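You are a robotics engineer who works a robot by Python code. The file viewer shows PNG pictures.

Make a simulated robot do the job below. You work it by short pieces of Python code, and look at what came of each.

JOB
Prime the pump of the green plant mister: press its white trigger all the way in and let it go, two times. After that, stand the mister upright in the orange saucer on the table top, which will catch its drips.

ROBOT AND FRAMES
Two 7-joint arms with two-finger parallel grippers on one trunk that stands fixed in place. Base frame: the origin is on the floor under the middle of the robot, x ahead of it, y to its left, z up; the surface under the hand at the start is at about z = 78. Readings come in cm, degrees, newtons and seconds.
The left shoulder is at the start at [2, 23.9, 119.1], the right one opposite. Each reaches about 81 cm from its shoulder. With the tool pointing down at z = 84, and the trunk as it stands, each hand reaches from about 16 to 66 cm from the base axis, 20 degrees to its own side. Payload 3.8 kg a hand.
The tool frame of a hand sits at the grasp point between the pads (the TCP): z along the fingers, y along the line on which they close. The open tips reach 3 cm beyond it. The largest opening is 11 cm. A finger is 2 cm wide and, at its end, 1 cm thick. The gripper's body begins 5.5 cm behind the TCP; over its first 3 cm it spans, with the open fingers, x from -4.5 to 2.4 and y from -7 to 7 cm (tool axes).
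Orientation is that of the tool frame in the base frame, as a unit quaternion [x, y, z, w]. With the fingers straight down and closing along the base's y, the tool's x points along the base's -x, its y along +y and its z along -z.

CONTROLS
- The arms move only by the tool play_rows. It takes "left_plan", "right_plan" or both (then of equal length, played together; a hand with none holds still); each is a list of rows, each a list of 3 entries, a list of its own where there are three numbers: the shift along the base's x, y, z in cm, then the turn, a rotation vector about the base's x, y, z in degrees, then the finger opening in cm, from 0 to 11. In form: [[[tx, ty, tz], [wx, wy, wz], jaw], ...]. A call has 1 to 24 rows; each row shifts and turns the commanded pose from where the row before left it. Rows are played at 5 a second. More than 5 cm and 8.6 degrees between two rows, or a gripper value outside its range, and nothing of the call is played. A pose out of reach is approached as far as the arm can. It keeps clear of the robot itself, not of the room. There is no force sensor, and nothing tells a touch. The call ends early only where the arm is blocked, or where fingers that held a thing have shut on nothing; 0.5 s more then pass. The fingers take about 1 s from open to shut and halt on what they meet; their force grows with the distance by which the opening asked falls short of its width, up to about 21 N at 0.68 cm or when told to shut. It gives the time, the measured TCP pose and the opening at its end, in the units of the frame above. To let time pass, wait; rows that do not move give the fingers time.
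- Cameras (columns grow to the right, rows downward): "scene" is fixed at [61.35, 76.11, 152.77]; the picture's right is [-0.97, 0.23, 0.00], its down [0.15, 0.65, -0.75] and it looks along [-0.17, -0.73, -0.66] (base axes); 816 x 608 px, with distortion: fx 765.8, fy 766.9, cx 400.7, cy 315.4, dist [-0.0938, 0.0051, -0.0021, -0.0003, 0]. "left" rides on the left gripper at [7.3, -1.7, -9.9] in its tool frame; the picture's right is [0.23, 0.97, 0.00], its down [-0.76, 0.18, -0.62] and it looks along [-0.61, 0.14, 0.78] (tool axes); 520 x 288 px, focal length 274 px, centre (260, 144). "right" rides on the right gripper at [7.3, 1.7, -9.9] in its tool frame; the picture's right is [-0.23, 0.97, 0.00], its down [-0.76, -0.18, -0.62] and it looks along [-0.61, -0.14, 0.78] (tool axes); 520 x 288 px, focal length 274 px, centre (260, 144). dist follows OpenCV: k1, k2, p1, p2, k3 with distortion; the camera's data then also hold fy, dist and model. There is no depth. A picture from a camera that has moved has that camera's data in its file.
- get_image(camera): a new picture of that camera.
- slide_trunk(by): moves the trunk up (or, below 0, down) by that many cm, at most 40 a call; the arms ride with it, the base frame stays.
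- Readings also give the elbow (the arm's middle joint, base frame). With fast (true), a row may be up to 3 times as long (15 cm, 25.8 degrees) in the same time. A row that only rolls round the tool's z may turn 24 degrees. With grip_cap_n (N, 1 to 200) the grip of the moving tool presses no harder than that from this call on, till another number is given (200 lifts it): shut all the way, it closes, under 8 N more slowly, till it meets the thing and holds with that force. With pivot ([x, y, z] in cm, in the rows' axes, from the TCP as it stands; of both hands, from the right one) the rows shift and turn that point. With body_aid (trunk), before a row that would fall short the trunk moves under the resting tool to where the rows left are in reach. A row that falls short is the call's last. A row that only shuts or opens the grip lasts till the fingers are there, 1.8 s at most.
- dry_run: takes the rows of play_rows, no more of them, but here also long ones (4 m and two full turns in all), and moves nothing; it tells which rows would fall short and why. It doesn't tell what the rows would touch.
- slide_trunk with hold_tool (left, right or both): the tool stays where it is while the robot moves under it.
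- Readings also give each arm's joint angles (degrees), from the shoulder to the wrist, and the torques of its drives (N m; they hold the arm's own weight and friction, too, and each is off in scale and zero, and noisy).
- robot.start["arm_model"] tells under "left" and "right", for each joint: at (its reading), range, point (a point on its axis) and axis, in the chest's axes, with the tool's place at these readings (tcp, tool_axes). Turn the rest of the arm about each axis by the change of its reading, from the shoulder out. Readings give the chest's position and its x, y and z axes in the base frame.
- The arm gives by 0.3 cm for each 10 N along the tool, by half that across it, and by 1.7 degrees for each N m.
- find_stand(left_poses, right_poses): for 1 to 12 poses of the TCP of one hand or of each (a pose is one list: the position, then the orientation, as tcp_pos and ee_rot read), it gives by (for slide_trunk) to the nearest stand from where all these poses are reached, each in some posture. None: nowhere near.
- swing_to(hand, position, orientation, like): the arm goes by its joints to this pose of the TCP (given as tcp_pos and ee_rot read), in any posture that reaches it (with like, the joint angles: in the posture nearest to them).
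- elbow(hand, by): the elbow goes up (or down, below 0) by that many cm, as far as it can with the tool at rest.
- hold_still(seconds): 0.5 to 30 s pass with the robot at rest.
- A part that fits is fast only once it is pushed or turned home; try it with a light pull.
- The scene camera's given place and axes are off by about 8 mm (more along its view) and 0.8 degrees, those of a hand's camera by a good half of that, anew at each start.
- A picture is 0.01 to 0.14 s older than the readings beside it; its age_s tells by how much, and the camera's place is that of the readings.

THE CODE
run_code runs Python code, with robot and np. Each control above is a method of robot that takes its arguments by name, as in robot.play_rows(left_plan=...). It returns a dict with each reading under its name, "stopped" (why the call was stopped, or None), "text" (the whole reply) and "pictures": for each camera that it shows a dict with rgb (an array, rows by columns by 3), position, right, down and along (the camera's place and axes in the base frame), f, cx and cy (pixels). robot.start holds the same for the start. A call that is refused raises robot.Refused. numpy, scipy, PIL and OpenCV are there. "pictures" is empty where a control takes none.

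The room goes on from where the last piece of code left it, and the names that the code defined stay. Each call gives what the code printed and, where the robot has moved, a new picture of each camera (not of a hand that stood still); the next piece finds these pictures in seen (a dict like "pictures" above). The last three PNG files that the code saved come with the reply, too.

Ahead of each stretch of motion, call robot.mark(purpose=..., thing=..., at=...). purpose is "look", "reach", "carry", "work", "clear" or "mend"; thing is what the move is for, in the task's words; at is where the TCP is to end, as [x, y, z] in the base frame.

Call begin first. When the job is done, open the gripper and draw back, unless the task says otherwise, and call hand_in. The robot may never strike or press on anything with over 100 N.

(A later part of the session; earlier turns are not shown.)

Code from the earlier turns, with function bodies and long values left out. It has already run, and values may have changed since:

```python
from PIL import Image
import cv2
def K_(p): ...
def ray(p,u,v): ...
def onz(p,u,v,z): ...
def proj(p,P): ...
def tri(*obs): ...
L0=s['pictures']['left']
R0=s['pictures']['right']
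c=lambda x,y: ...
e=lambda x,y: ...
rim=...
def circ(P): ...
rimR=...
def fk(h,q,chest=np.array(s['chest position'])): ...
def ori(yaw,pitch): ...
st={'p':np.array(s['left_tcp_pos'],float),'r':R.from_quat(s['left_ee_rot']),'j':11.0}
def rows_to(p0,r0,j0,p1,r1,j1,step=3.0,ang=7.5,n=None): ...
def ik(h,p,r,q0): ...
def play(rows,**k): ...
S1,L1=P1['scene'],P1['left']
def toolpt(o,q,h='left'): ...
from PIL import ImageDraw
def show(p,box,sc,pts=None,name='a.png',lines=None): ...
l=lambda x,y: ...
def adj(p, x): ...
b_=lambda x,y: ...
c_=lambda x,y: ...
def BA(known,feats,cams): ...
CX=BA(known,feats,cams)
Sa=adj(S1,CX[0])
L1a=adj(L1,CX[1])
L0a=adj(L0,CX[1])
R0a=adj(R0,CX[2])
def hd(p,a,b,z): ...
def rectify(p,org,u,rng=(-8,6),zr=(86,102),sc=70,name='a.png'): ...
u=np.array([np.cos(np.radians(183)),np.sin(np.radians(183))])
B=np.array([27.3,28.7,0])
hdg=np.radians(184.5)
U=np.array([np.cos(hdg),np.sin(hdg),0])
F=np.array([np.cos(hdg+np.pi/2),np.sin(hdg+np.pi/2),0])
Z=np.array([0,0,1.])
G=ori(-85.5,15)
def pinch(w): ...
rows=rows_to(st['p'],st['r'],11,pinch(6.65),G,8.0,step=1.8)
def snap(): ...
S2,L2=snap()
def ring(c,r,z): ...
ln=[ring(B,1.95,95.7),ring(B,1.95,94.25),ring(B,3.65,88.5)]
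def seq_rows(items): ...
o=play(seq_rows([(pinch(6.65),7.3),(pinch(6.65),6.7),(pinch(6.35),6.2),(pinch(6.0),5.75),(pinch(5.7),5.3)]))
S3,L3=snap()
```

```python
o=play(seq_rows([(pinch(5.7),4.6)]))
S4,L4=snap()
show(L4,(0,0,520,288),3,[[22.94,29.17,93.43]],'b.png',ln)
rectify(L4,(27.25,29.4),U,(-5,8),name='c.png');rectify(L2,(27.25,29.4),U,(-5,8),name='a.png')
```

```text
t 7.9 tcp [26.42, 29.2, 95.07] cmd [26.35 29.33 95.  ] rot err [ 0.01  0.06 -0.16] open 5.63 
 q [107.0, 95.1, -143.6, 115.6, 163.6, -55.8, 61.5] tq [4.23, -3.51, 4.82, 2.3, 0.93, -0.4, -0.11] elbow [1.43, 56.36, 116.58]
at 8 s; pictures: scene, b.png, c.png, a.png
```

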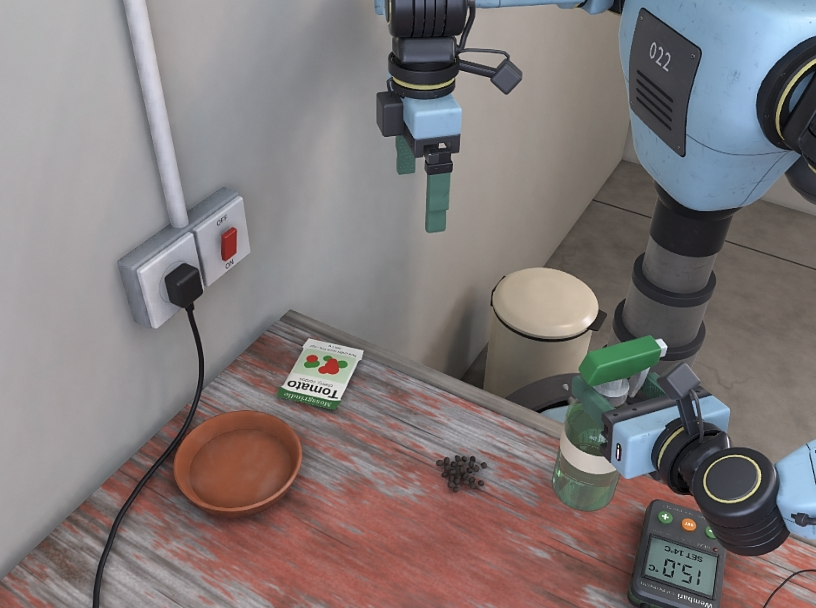

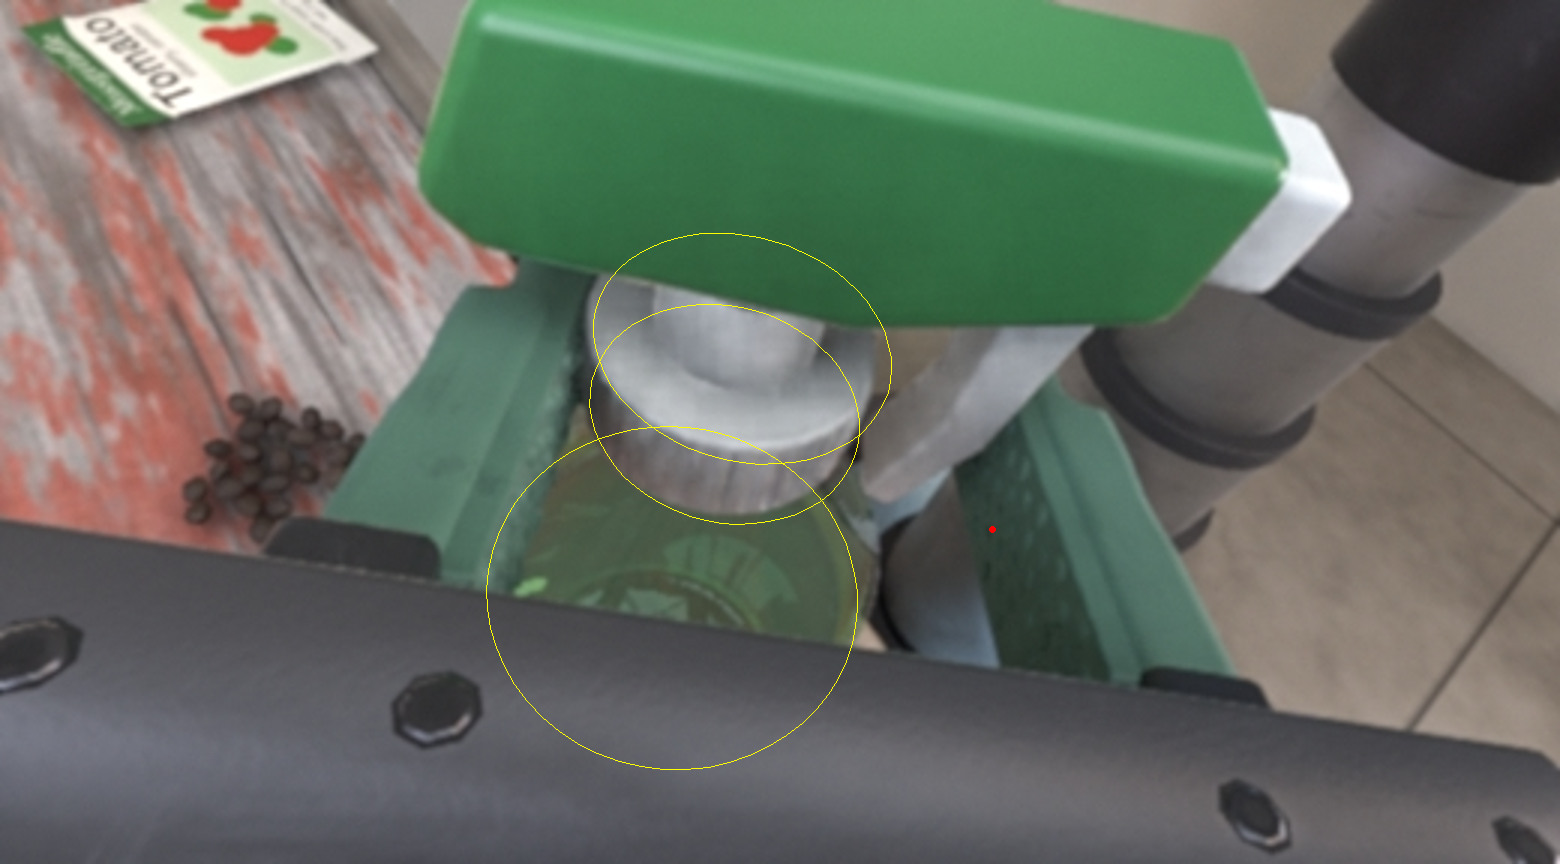

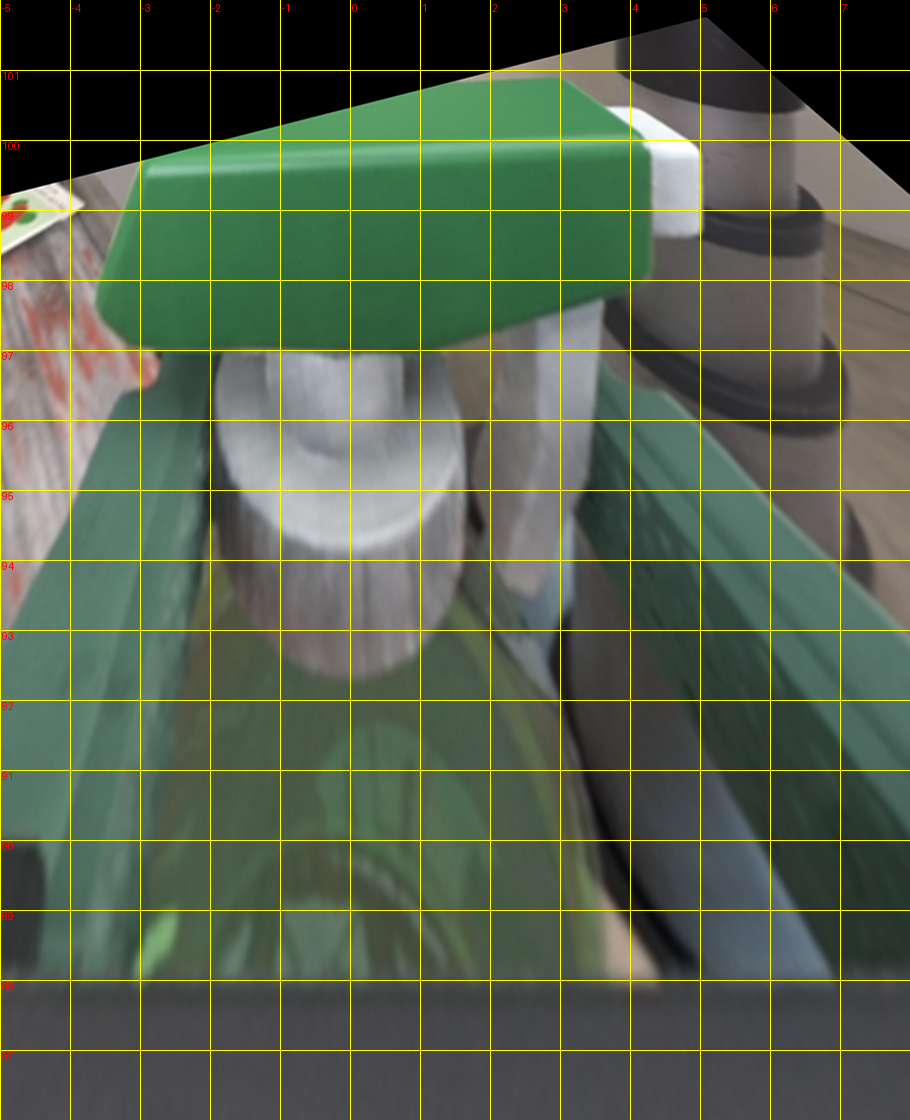

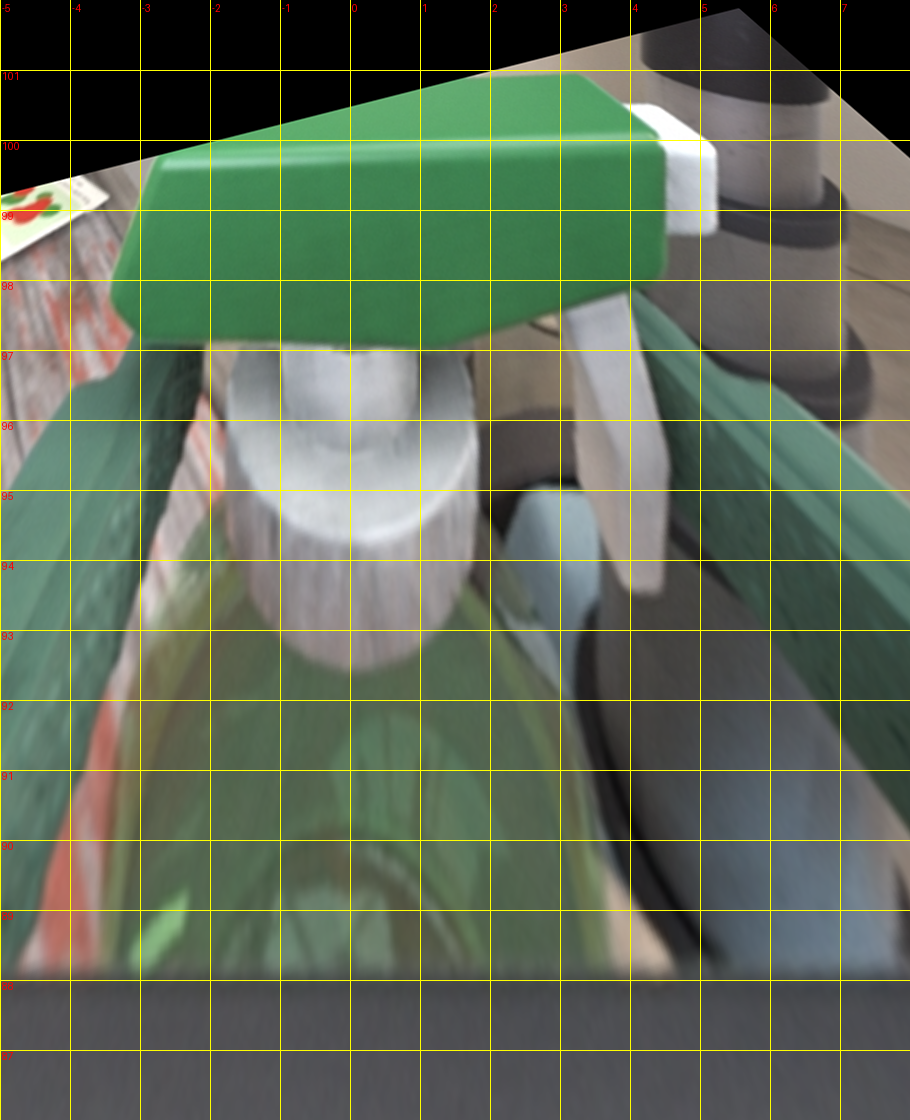

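```python
rows=seq_rows([(pinch(6.0),5.8),(pinch(6.5),6.5),(pinch(6.75),7.4)])
print(robot.dry_run(left_plan=rows)['text'])
robot.mark(purpose='work',thing='white trigger of the green plant mister',at=[float(v) for v in pinch(6.75)])
o=play(rows)
S5,L5=snap()
show(L5,(0,0,520,288),3,[[22.94,29.17,93.43]],'b.png',ln)
rectify(L5,(27.25,29.4),U,(-5,8),name='c.png')
```

```text
every row is in reach
t 8.9 tcp [25.97, 29.12, 95.02] cmd [25.82 29.29 95.  ] rot err [ 0.01  0.06 -0.16] open 7.41 
 q [106.6, 96.0, -143.3, 116.2, 162.7, -55.9, 61.9] tq [4.09, -4.08, 4.58, 2.31, 0.79, -0.44, -0.05] elbow [1.0, 56.15, 116.29]
at 9 s; pictures: scene, left, b.png, c.png
```

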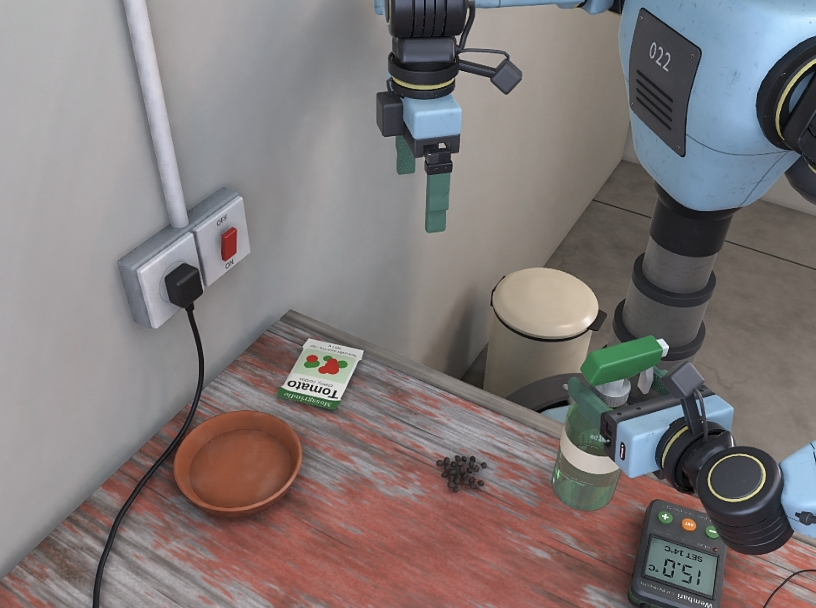

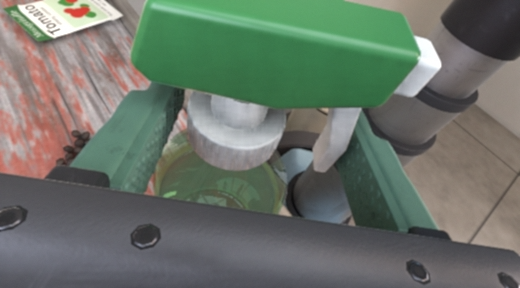

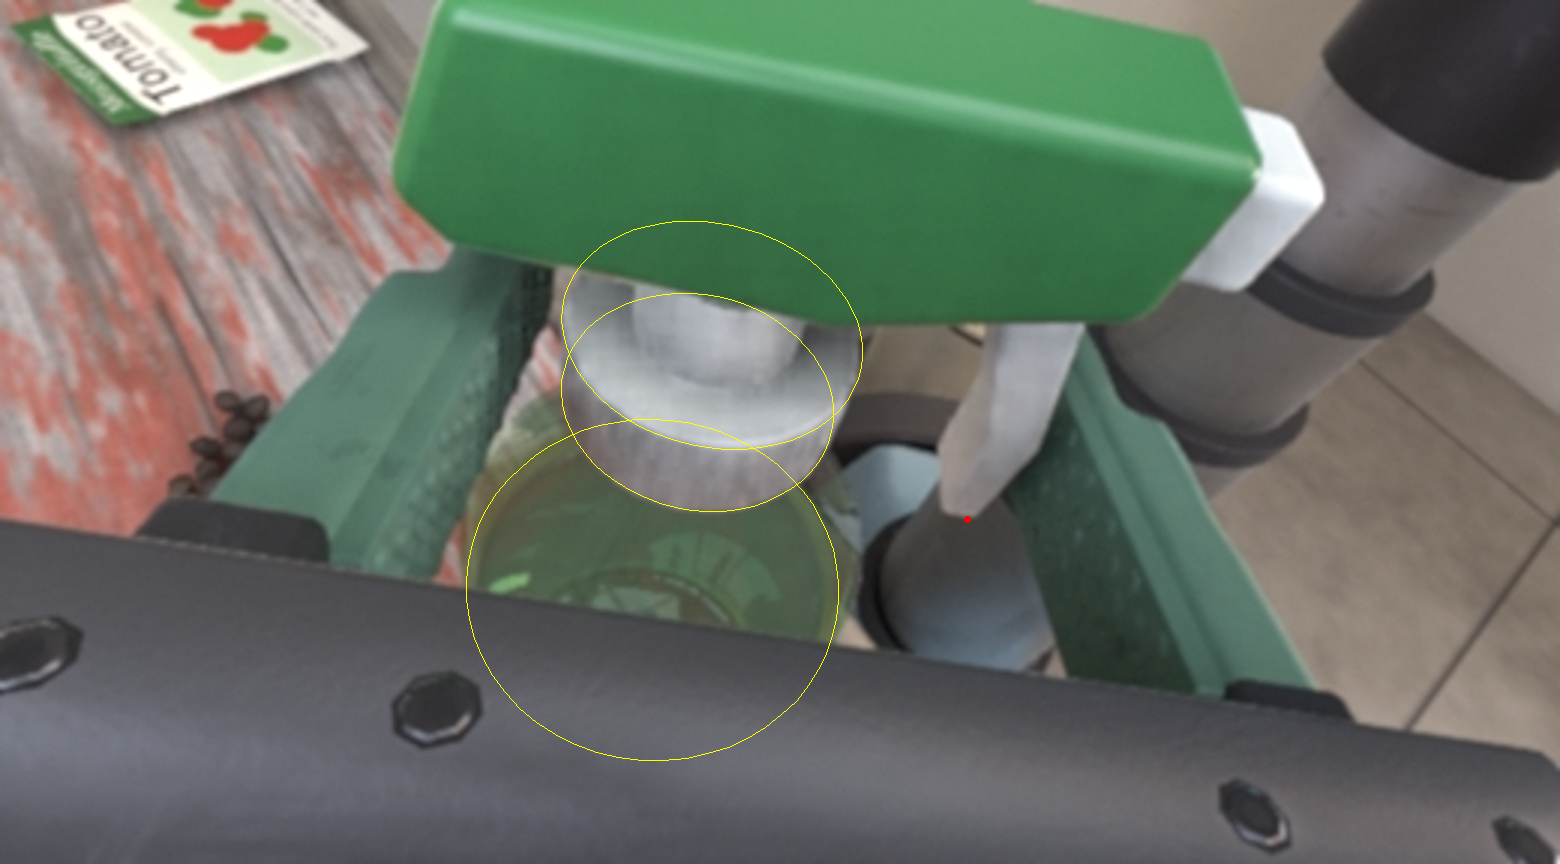

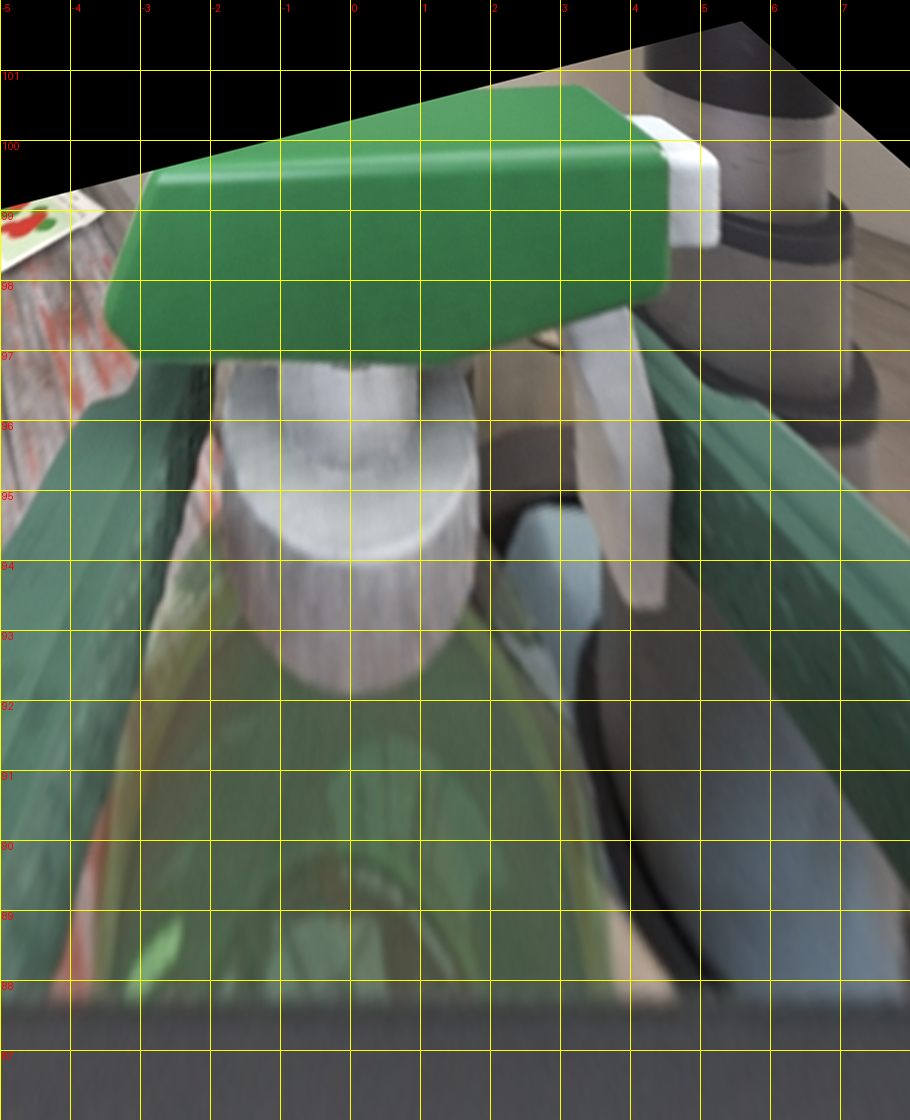

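```python
rows=seq_rows([(pinch(6.75),6.7),(pinch(6.35),6.0),(pinch(5.9),5.3),(pinch(5.9),4.6)])
print(robot.dry_run(left_plan=rows)['text'])
robot.mark(purpose='work',thing='white trigger of the green plant mister',at=[float(v) for v in pinch(5.9)])
o=play(rows)
S6,L6=snap()
show(L6,(0,0,520,288),3,[[22.94,29.17,93.43]],'b.png',ln)
rectify(L6,(27.25,29.4),U,(-5,8),name='c.png')
for z in (80,80.5,81,81.5): print(z,circ([onz(Sa,*q,z) for q in rim]),circ([onz(R0a,*q,z) for q in rimR]))
flo=[e(*q) for q in [(238,540),(270,440),(370,350),(470,310),(580,295),(700,315),(800,385),(845,480),(260,660)]]
floR=[l(*q) for q in [(947,385),(965,335),(1010,308),(1070,299),(1125,312),(1153,355),(1130,415),(1080,450),(1020,460),(965,435)]]
for z in (78,78.5,79): print(z,circ([onz(Sa,*q,z) for q in flo]),circ([onz(R0a,*q,z) for q in floR]))
W0=onz(Sa,290,310,78);W1=onz(Sa,0,580,78);wd=(W1-W0)/np.linalg.norm(W1-W0);wn=np.array([-wd[1],wd[0],0]);print(W0,W1,wn)
```

```text
every row is in reach
t 10.4 tcp [26.4, 29.11, 94.99] cmd [26.25 29.32 95.  ] rot err [ 0.06 -0.11 -0.12] open 5.62 
 q [106.6, 95.0, -143.4, 115.6, 163.6, -55.8, 61.2] tq [4.43, -4.31, 4.66, 2.03, 0.94, -0.34, -0.14] elbow [1.52, 56.18, 116.79]
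80 (array([66.16, 16.01]), np.float64(7.595784752210537), np.float64(0.051815136205192944)) (array([66.61, 16.75]), np.float64(7.711873024691042), np.float64(0.20196314934489318))
80.5 (array([66.13, 16.42]), np.float64(7.543212670301448), np.float64(0.05145651235346712)) (array([66.2 , 16.63]), np.float64(7.611881401615737), np.float64(0.19934450883566848))
81 (array([66.1 , 16.84]), np.float64(7.490640588392656), np.float64(0.051097888501742905)) (array([65.79, 16.52]), np.float64(7.511889778540283), np.float64(0.19672586832644123))
81.5 (array([66.06, 17.25]), np.float64(7.438068506483872), np.float64(0.05073926465001634)) (array([65.37, 16.4 ]), np.float64(7.411898155464334), np.float64(0.19410722781721607))
78 (array([66.24, 15.85]), np.float64(6.099475993248022), np.float64(0.06991029519838673)) (array([66.66, 16.63]), np.float64(6.114528750567151), np.float64(0.15141325880496342))
78.5 (array([66.2 , 16.25]), np.float64(6.0583974447593665), np.float64(0.06943946566247522)) (array([66.26, 16.52]), np.float64(6.039157233066924), np.float64(0.1495468439835839))
79 (array([66.17, 16.65]), np.float64(6.017318896270505), np.float64(0.0689686361265681)) (array([65.87, 16.41]), np.float64(5.963785715567521), np.float64(0.1476804291622045))
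[ 56.23 -11.52  78.  ] [93.39 25.25 78.  ] [-0.7   0.71  0.  ]
at 10 s; pictures: scene, left, b.png, c.png
```

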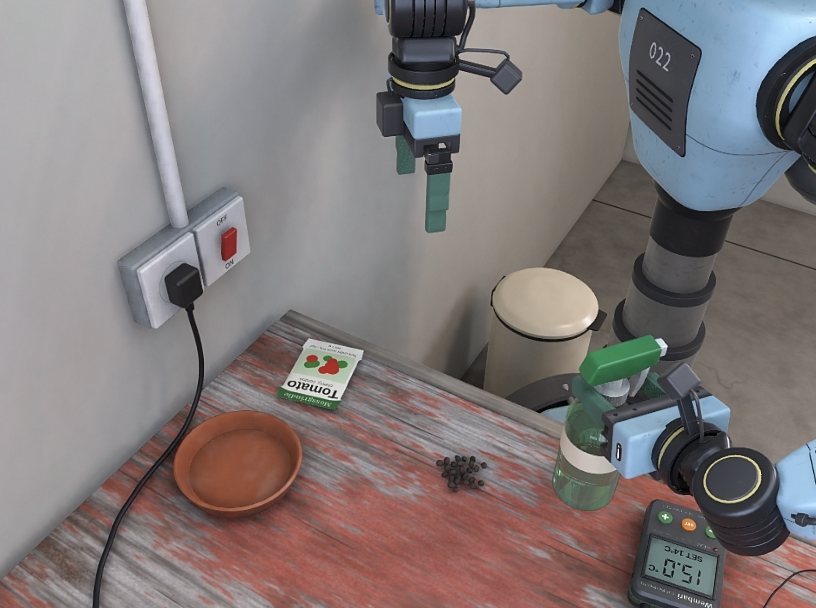

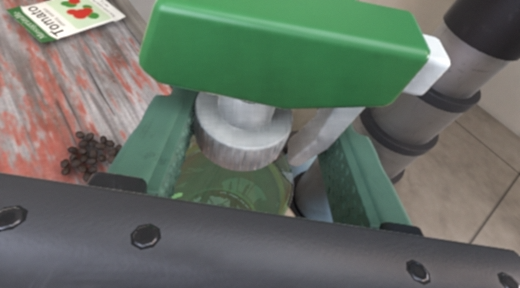

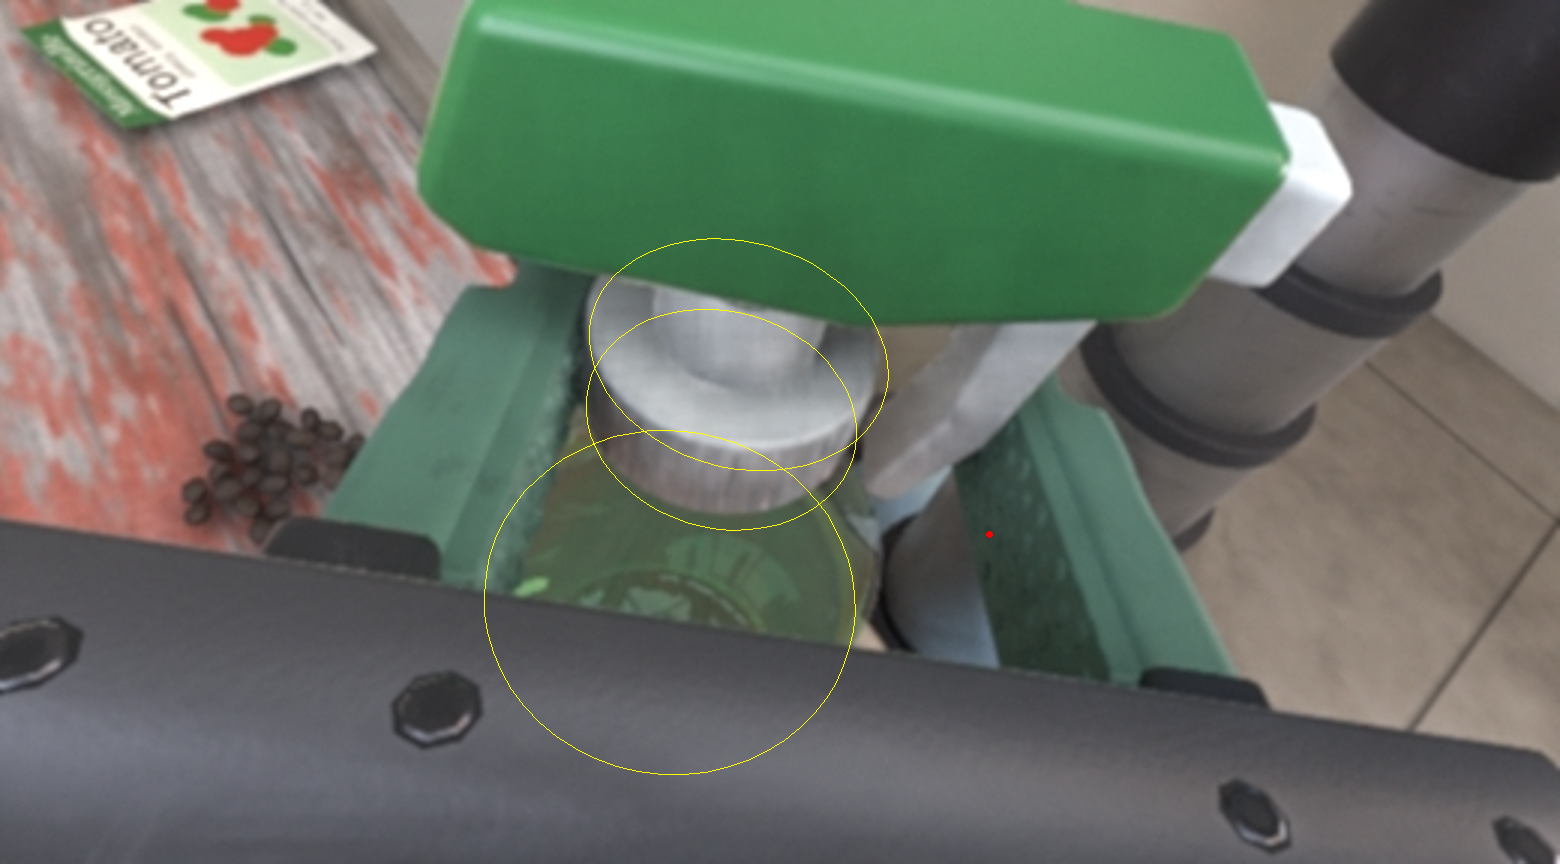

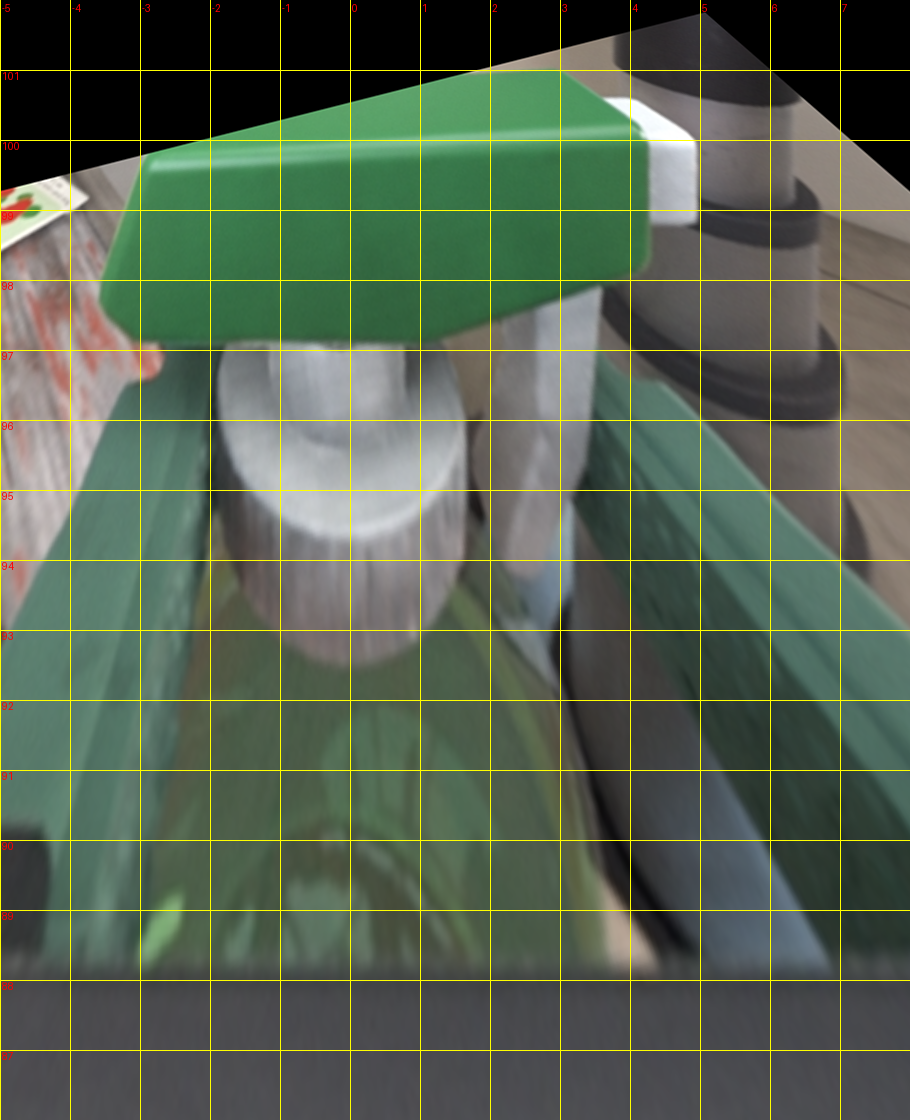

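```python
def body(u,z):return B+U*u-0.7*F+z*Z
ZG=88.2
rel=seq_rows([(pinch(6.1),5.8),(pinch(6.5),6.5),(pinch(6.75),7.6),(body(1.3,95),9.2),(body(0.9,94.7),10.8),(body(0.65,93.3),11),(body(0.55,91.4),11),(body(0.25,89.5),10.5),(body(0.08,ZG),9.2)])
print(robot.dry_run(left_plan=rel)['text'])
SC=np.array([66.15,16.5,0])
for yaw in (-55,-45,-35,-25):
    g=ori(yaw,15);f=np.array([np.cos(np.radians(yaw)),np.sin(np.radians(yaw)),0])
    pl=SC-0.7*f+(ZG+0.6)*Z
    seq=[(body(0,ZG),G),(body(0,ZG+5),G),(pl+5*Z,g),(pl,g),(pl-10*f+3*Z,g)]
    rr=[];p,r=st['p'],st['r']
    for q,gg in seq:
        rr+=rows_to(p,r,11,q,gg,11,n=1);p,r=np.array(q,float),gg
    print(yaw,robot.dry_run(left_plan=rr)['text'],'wrist dist',np.linalg.norm(pl-19*g.apply([0,0,1])-[2,23.9,119.1]))
# cable / plug
print('saucer to wall',wn@(SC-W0))
cabS=[(191,310),(198,340),(202,370),(198,400),(187,428),(170,453),(150,477),(125,508),(108,545)]
cabR=[l(*q) for q in [(876,585),(873,540),(885,500),(920,485),(960,490),(1020,508),(1080,528),(1140,538),(1200,540)]]
cR=np.array(cabR);tt=np.linspace(0,len(cR)-1,200);cR=np.c_[np.interp(tt,range(len(cR)),cR[:,0]),np.interp(tt,range(len(cR)),cR[:,1])]
for q in cabS:
    res=[tri((Sa,*q),(R0a,*w)) for w in cR];i=int(np.argmin([x[1][0] for x in res]));X=res[i][0];print(q,X,round(res[i][1][0],2),'dist to saucer axis',np.linalg.norm((X-SC)[:2]).round(1),'wall',(wn@(X-W0)).round(1))
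```

```text
left hand would fall short: row 6, 7, 8, 9 (row 6: joint 3, 5 at its end (1 is at the shoulder); short by 1.3 cm and 0.0 degrees; another posture of the arm reaches the last pose; with body_aid the robot looks for a place from which the rows are in reach)
-55 left hand would fall short: row 1, 2, 3, 4, 5 (row 1: joint 3, 5 at its end (1 is at the shoulder); short by 6.4 cm and 0.0 degrees; another posture of the arm reaches the last pose; with body_aid the robot looks for a place from which the rows are in reach) wrist dist 59.53311113933356
-45 left hand would fall short: row 1, 2, 3, 4, 5 (row 1: joint 3, 5 at its end (1 is at the shoulder); short by 6.4 cm and 0.0 degrees; another posture of the arm reaches the last pose; with body_aid the robot looks for a place from which the rows are in reach) wrist dist 57.003313561599526
-35 left hand would fall short: row 1, 2, 3, 4, 5 (row 1: joint 3, 5 at its end (1 is at the shoulder); short by 6.4 cm and 0.0 degrees; another posture of the arm reaches the last pose; with body_aid the robot looks for a place from which the rows are in reach) wrist dist 54.89209115805841
-25 left hand would fall short: row 1, 2, 3, 4, 5 (row 1: joint 3, 5 at its end (1 is at the shoulder); short by 6.4 cm and 0.0 degrees; another posture of the arm reaches the last pose; with body_aid the robot looks for a place from which the rows are in reach) wrist dist 53.316610731989115
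saucer to wall 12.939071009074823
(191, 310) [67.93  4.19 92.14] 1.52 dist to saucer axis 12.4 wall 2.9
(198, 340) [68.61  4.84 89.59] 0.01 dist to saucer axis 11.9 wall 2.9
(202, 370) [68.92  5.33 85.01] 0.01 dist to saucer axis 11.5 wall 3.0
(198, 400) [70.11  7.02 81.64] 0.0 dist to saucer axis 10.3 wall 3.4
(187, 428) [71.85 10.15 80.35] 0.0 dist to saucer axis 8.5 wall 4.4
(170, 453) [73.88 14.35 81.18] 0.0 dist to saucer axis 8.0 wall 6.0
(150, 477) [76.55 16.26 79.82] 0.0 dist to saucer axis 10.4 wall 5.5
(125, 508) [79.84 18.74 78.13] 0.01 dist to saucer axis 13.9 wall 4.9
(108, 545) [81.57 23.69 78.57] 0.01 dist to saucer axis 17.0 wall 7.2
at 10 s; pictures: scene
```

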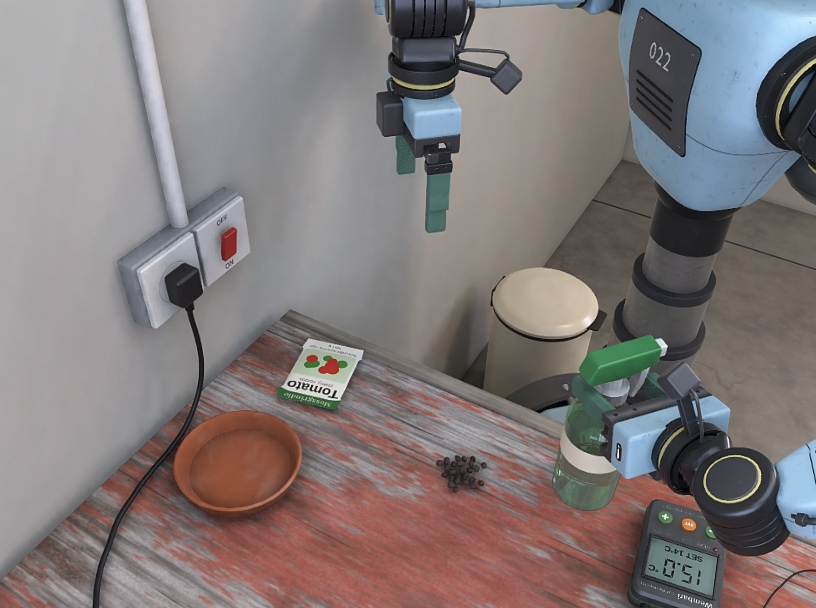

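```python
rel=seq_rows([(pinch(6.1),5.8),(pinch(6.5),6.5),(pinch(6.75),7.6),(body(1.2,95),9.3),(body(0.8,95),11),(body(0.3,95),11)])
print(robot.dry_run(left_plan=rel)['text'])
dz=95-ZG
for yaw in (-55,-45,-35):
    g=ori(yaw,15);f=np.array([np.cos(np.radians(yaw)),np.sin(np.radians(yaw)),0])
    pl=SC-0.7*f+(ZG+dz+0.6)*Z
    seq=[(pinch(6.75),G),(body(0.3,95),G),(body(0.1,95),G),(body(0.1,100),G),(pl+5*Z,g),(pl-0.5*Z,g),(pl-10*f+3*Z,g)]
    rr=[];p,r=st['p'],st['r']
    for q,gg in seq:
        rr+=rows_to(p,r,11,q,gg,11,n=1);p,r=np.array(q,float),gg
    print(yaw,robot.dry_run(left_plan=rr)['text'])
print({k:v for k,v in o.items() if k not in('pictures','text')})
```

```text
every row is in reach
-55 left hand would fall short: row 5, 6, 7 (row 5: joint 3, 5 at its end (1 is at the shoulder); short by 36.2 cm and 27.0 degrees; another posture of the arm reaches the last pose; with body_aid the robot looks for a place from which the rows are in reach)
-45 left hand would fall short: row 5, 6, 7 (row 5: joint 3, 5 at its end (1 is at the shoulder); short by 35.9 cm and 36.0 degrees; another posture of the arm reaches the last pose; with body_aid the robot looks for a place from which the rows are in reach)
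-35 left hand would fall short: row 5, 6, 7 (row 5: joint 3, 5 at its end (1 is at the shoulder); short by 35.6 cm and 44.0 degrees; another posture of the arm reaches the last pose; with body_aid the robot looks for a place from which the rows are in reach)
{'stopped': None, 'time': 10.4, 'left_tcp_pos': [26.4, 29.11, 94.99], 'left_ee_rot': [0.582, -0.54, 0.447, 0.413], 'left_opening': 5.62, 'left_joint angles': [106.6, 95.0, -143.4, 115.6, 163.6, -55.8, 61.2], 'left_joint torques': [4.43, -4.31, 4.66, 2.03, 0.94, -0.34, -0.14], 'left_elbow': [1.52, 56.18, 116.79], 'right_tcp_pos': [41.71, 6.35, 109.19], 'right_ee_rot': [-0.001, 1.0, 0.0, 0.0], 'right_opening': 10.98, 'right_joint angles': [90.9, 0.9, -74.7, 81.9, -91.3, 105.3, -99.0], 'right_joint torques': [15.66, -0.04, 5.97, 0.05, 0.03, 0.08, -0.01], 'right_elbow': [34.31, -21.26, 120.22], "left joints allow a turn about the tool's z of": [230.0, -110.0], 'trunk travel left (down, up)': [-28.7, 28.3], 'chest position': [0.05, 0.05, 119.09], 'chest axes': [[1.0, 0.0, 0.0001], [0.0, 1.0, 0.0], [-0.0001, 0.0, 1.0]]}
at 10 s; pictures: scene
```

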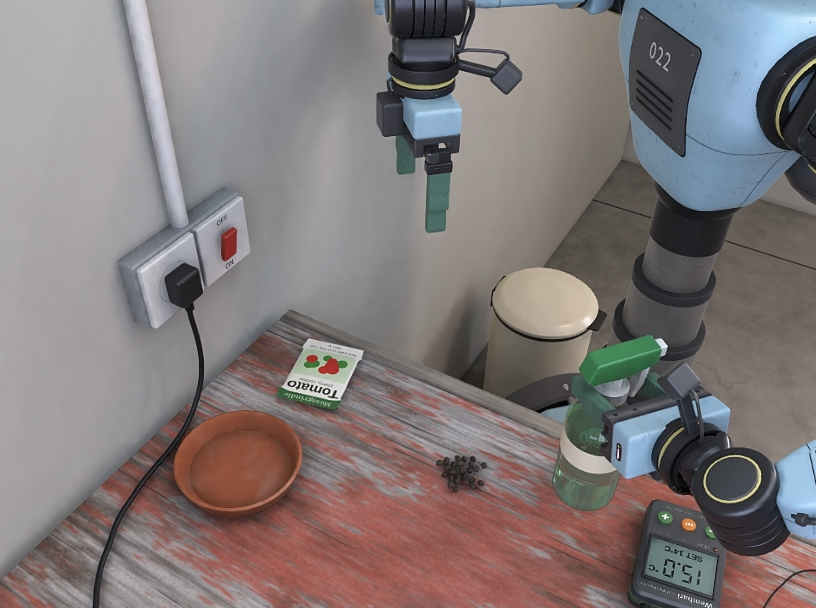

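```python
def fdir(yaw):return np.array([np.cos(np.radians(yaw)),np.sin(np.radians(yaw)),0])
def test(seq):
    rr=[];p,r=st['p'],st['r']
    for q,gg in seq:
        rr+=rows_to(p,r,11,q,gg,11,n=1);p,r=np.array(q,float),gg
    return robot.dry_run(left_plan=rr)['text'][:170]
for lift in (5,8):
  for fr in (0.25,0.45,0.65):
    yaw=-45;g=ori(yaw,15);f=fdir(yaw)
    pl=SC-0.7*f+(ZG+dz+0.6)*Z;a=body(0.1,95+lift);b=pl+5*Z
    seq=[(pinch(6.75),G),(body(0.3,95),G),(body(0.1,95),G),(a,G),(a+(b-a)*fr,G),(b,g),(pl-0.5*Z,g),(pl-10*f+3*Z,g)]
    print(lift,fr,test(seq))
```

```text
5 0.25 left hand would fall short: row 5, 6, 7, 8 (row 5: joint 3, 5 at its end (1 is at the shoulder); short by 6.4 cm and 0.0 degrees; another posture of the arm reaches the l
5 0.45 left hand would fall short: row 5, 6, 7, 8 (row 5: joint 3, 5 at its end (1 is at the shoulder); short by 14.6 cm and 0.0 degrees; another posture of the arm reaches the 
5 0.65 left hand would fall short: row 5, 6, 7, 8 (row 5: joint 3, 5 at its end (1 is at the shoulder); short by 22.6 cm and 0.0 degrees; another posture of the arm reaches the 
8 0.25 left hand would fall short: row 5, 6, 7, 8 (row 5: joint 5 at its end (1 is at the shoulder); short by 5.3 cm and 0.0 degrees; another posture of the arm reaches the last
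8 0.45 left hand would fall short: row 5, 6, 7, 8 (row 5: joint 5 at its end (1 is at the shoulder); short by 13.3 cm and 0.0 degrees; another posture of the arm reaches the las
8 0.65 left hand would fall short: row 5, 6, 7, 8 (row 5: joint 5 at its end (1 is at the shoulder); short by 21.5 cm and 0.0 degrees; another posture of the arm reaches the las
at 10 s; pictures: scene
```

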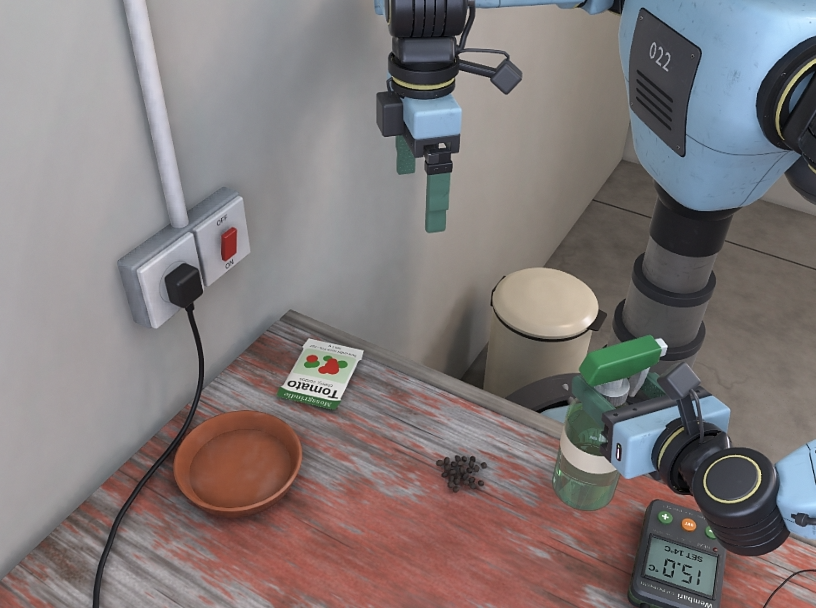

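```python
for pit in (20,25,30):
  for dzz in (0,4,7):
    yaw=-45;g=ori(yaw,pit);f=fdir(yaw);G2=ori(-85.5,pit);zg=88.8+dzz
    pl=SC-1.0*f+(zg+0.6)*Z;a=body(0.1,zg+5)-0.3*F;b=pl+5*Z
    head=[(pinch(6.75),G),(body(0.5,95),G),(body(0.1,zg)-0.3*F,G2),(a,G2)];tail=[(b,g),(pl-0.5*Z,g),(pl-10*f+4*Z,g)]
    print(pit,dzz,'straight',test(head+tail)[:140]);print(pit,dzz,'late',test(head+[(a+(b-a)*0.3,G2)]+tail)[:140])
```

```text
20 0 straight left hand would fall short: row 3, 5 (row 3: joint 3, 5 at its end (1 is at the shoulder); short by 6.1 cm and 4.0 degrees; another posture 
20 0 late left hand would fall short: row 3 (row 3: joint 3, 5 at its end (1 is at the shoulder); short by 6.1 cm and 4.0 degrees; another posture of 
20 4 straight every row is in reach
20 4 late every row is in reach
20 7 straight every row is in reach
20 7 late every row is in reach
25 0 straight every row is in reach
25 0 late every row is in reach
25 4 straight every row is in reach
25 4 late every row is in reach
25 7 straight every row is in reach
25 7 late every row is in reach
30 0 straight every row is in reach
30 0 late every row is in reach
30 4 straight every row is in reach
30 4 late every row is in reach
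30 7 straight every row is in reach
30 7 late every row is in reach
at 10 s; pictures: scene
```

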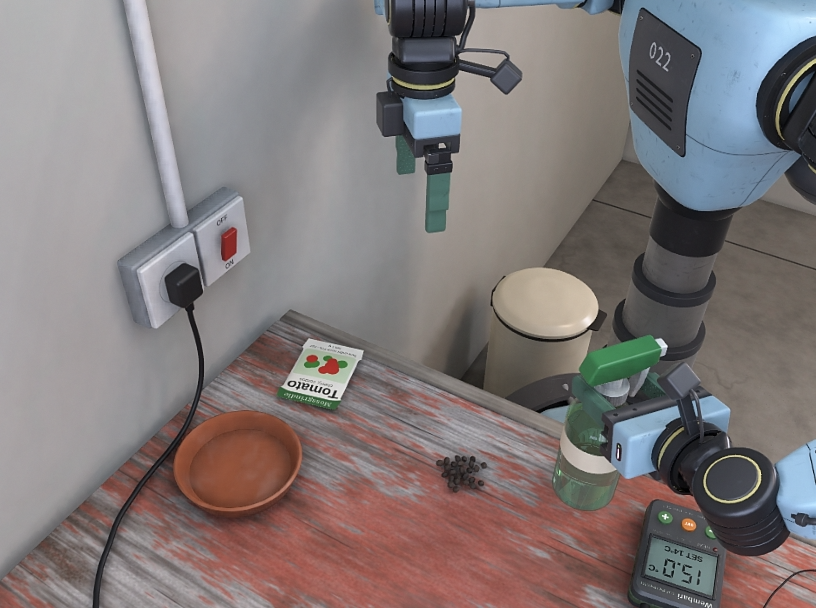

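```python
def pose_rows(items):
    rows=[];p=st['p'].copy();r=st['r']
    for q,g,j in items:
        rows.append([[float(v) for v in (q-p)],[float(v) for v in (g*r.inv()).as_rotvec(degrees=True)],float(j)]);p=np.array(q);r=g
    return rows
ZG=89.2;PIT=28
O=lambda p:ori(-85.5,p)
grip=body(0.05,ZG)-0.3*F
items=[(pinch(6.1),G,5.8),(pinch(6.5),G,6.5),(pinch(6.75),G,7.6),(body(1.3,95),G,9.3),(body(1.0,94.9),O(16),11),(body(0.7,94.2)-0.1*F,O(19),11),(body(0.55,92.7)-0.2*F,O(22.5),11),(body(0.35,90.8)-0.3*F,O(26),11),(grip,O(PIT),9.4)]
rows=pose_rows(items)
d=robot.dry_run(left_plan=rows)['text'];print(d)
if d.startswith('every'):
    robot.mark(purpose='work',thing='white trigger of the green plant mister',at=[float(v) for v in pinch(6.75)])
    o=play(rows[:3])
    S7,L7=snap();rectify(L7,(27.25,29.4),U,(-5,8),name='c.png')
    robot.mark(purpose='reach',thing='green plant mister',at=[float(v) for v in grip])
    o=play(rows[3:])
    S8,L8=snap()
    show(S8,(530,310,730,520),5,None,'a.png',ln);show(L8,(0,0,520,288),3,[[22.94,29.17,93.43]],'b.png',ln)
```

```text
every row is in reach
t 11.3 tcp [25.9, 29.07, 94.9] cmd [25.82 29.29 95.  ] rot err [ 0.41  0.26 -0.19] open 7.62 
 q [106.2, 95.8, -143.0, 116.3, 162.6, -55.7, 62.0] tq [4.07, -3.55, 4.38, 2.33, 0.81, -0.48, -0.1] elbow [1.17, 56.04, 116.39]
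t 13.1 tcp [27.28, 29.49, 89.04] cmd [27.17 29.69 89.2 ] rot err [ 0.07  0.33 -0.34] open 9.41 
 q [94.9, 88.2, -137.0, 113.6, 156.4, -45.6, 63.3] tq [6.04, -1.01, 4.34, 2.54, 0.54, -0.31, -0.04] elbow [5.17, 55.88, 116.98]
at 13 s; pictures: scene, left, c.png, a.png, b.png
```

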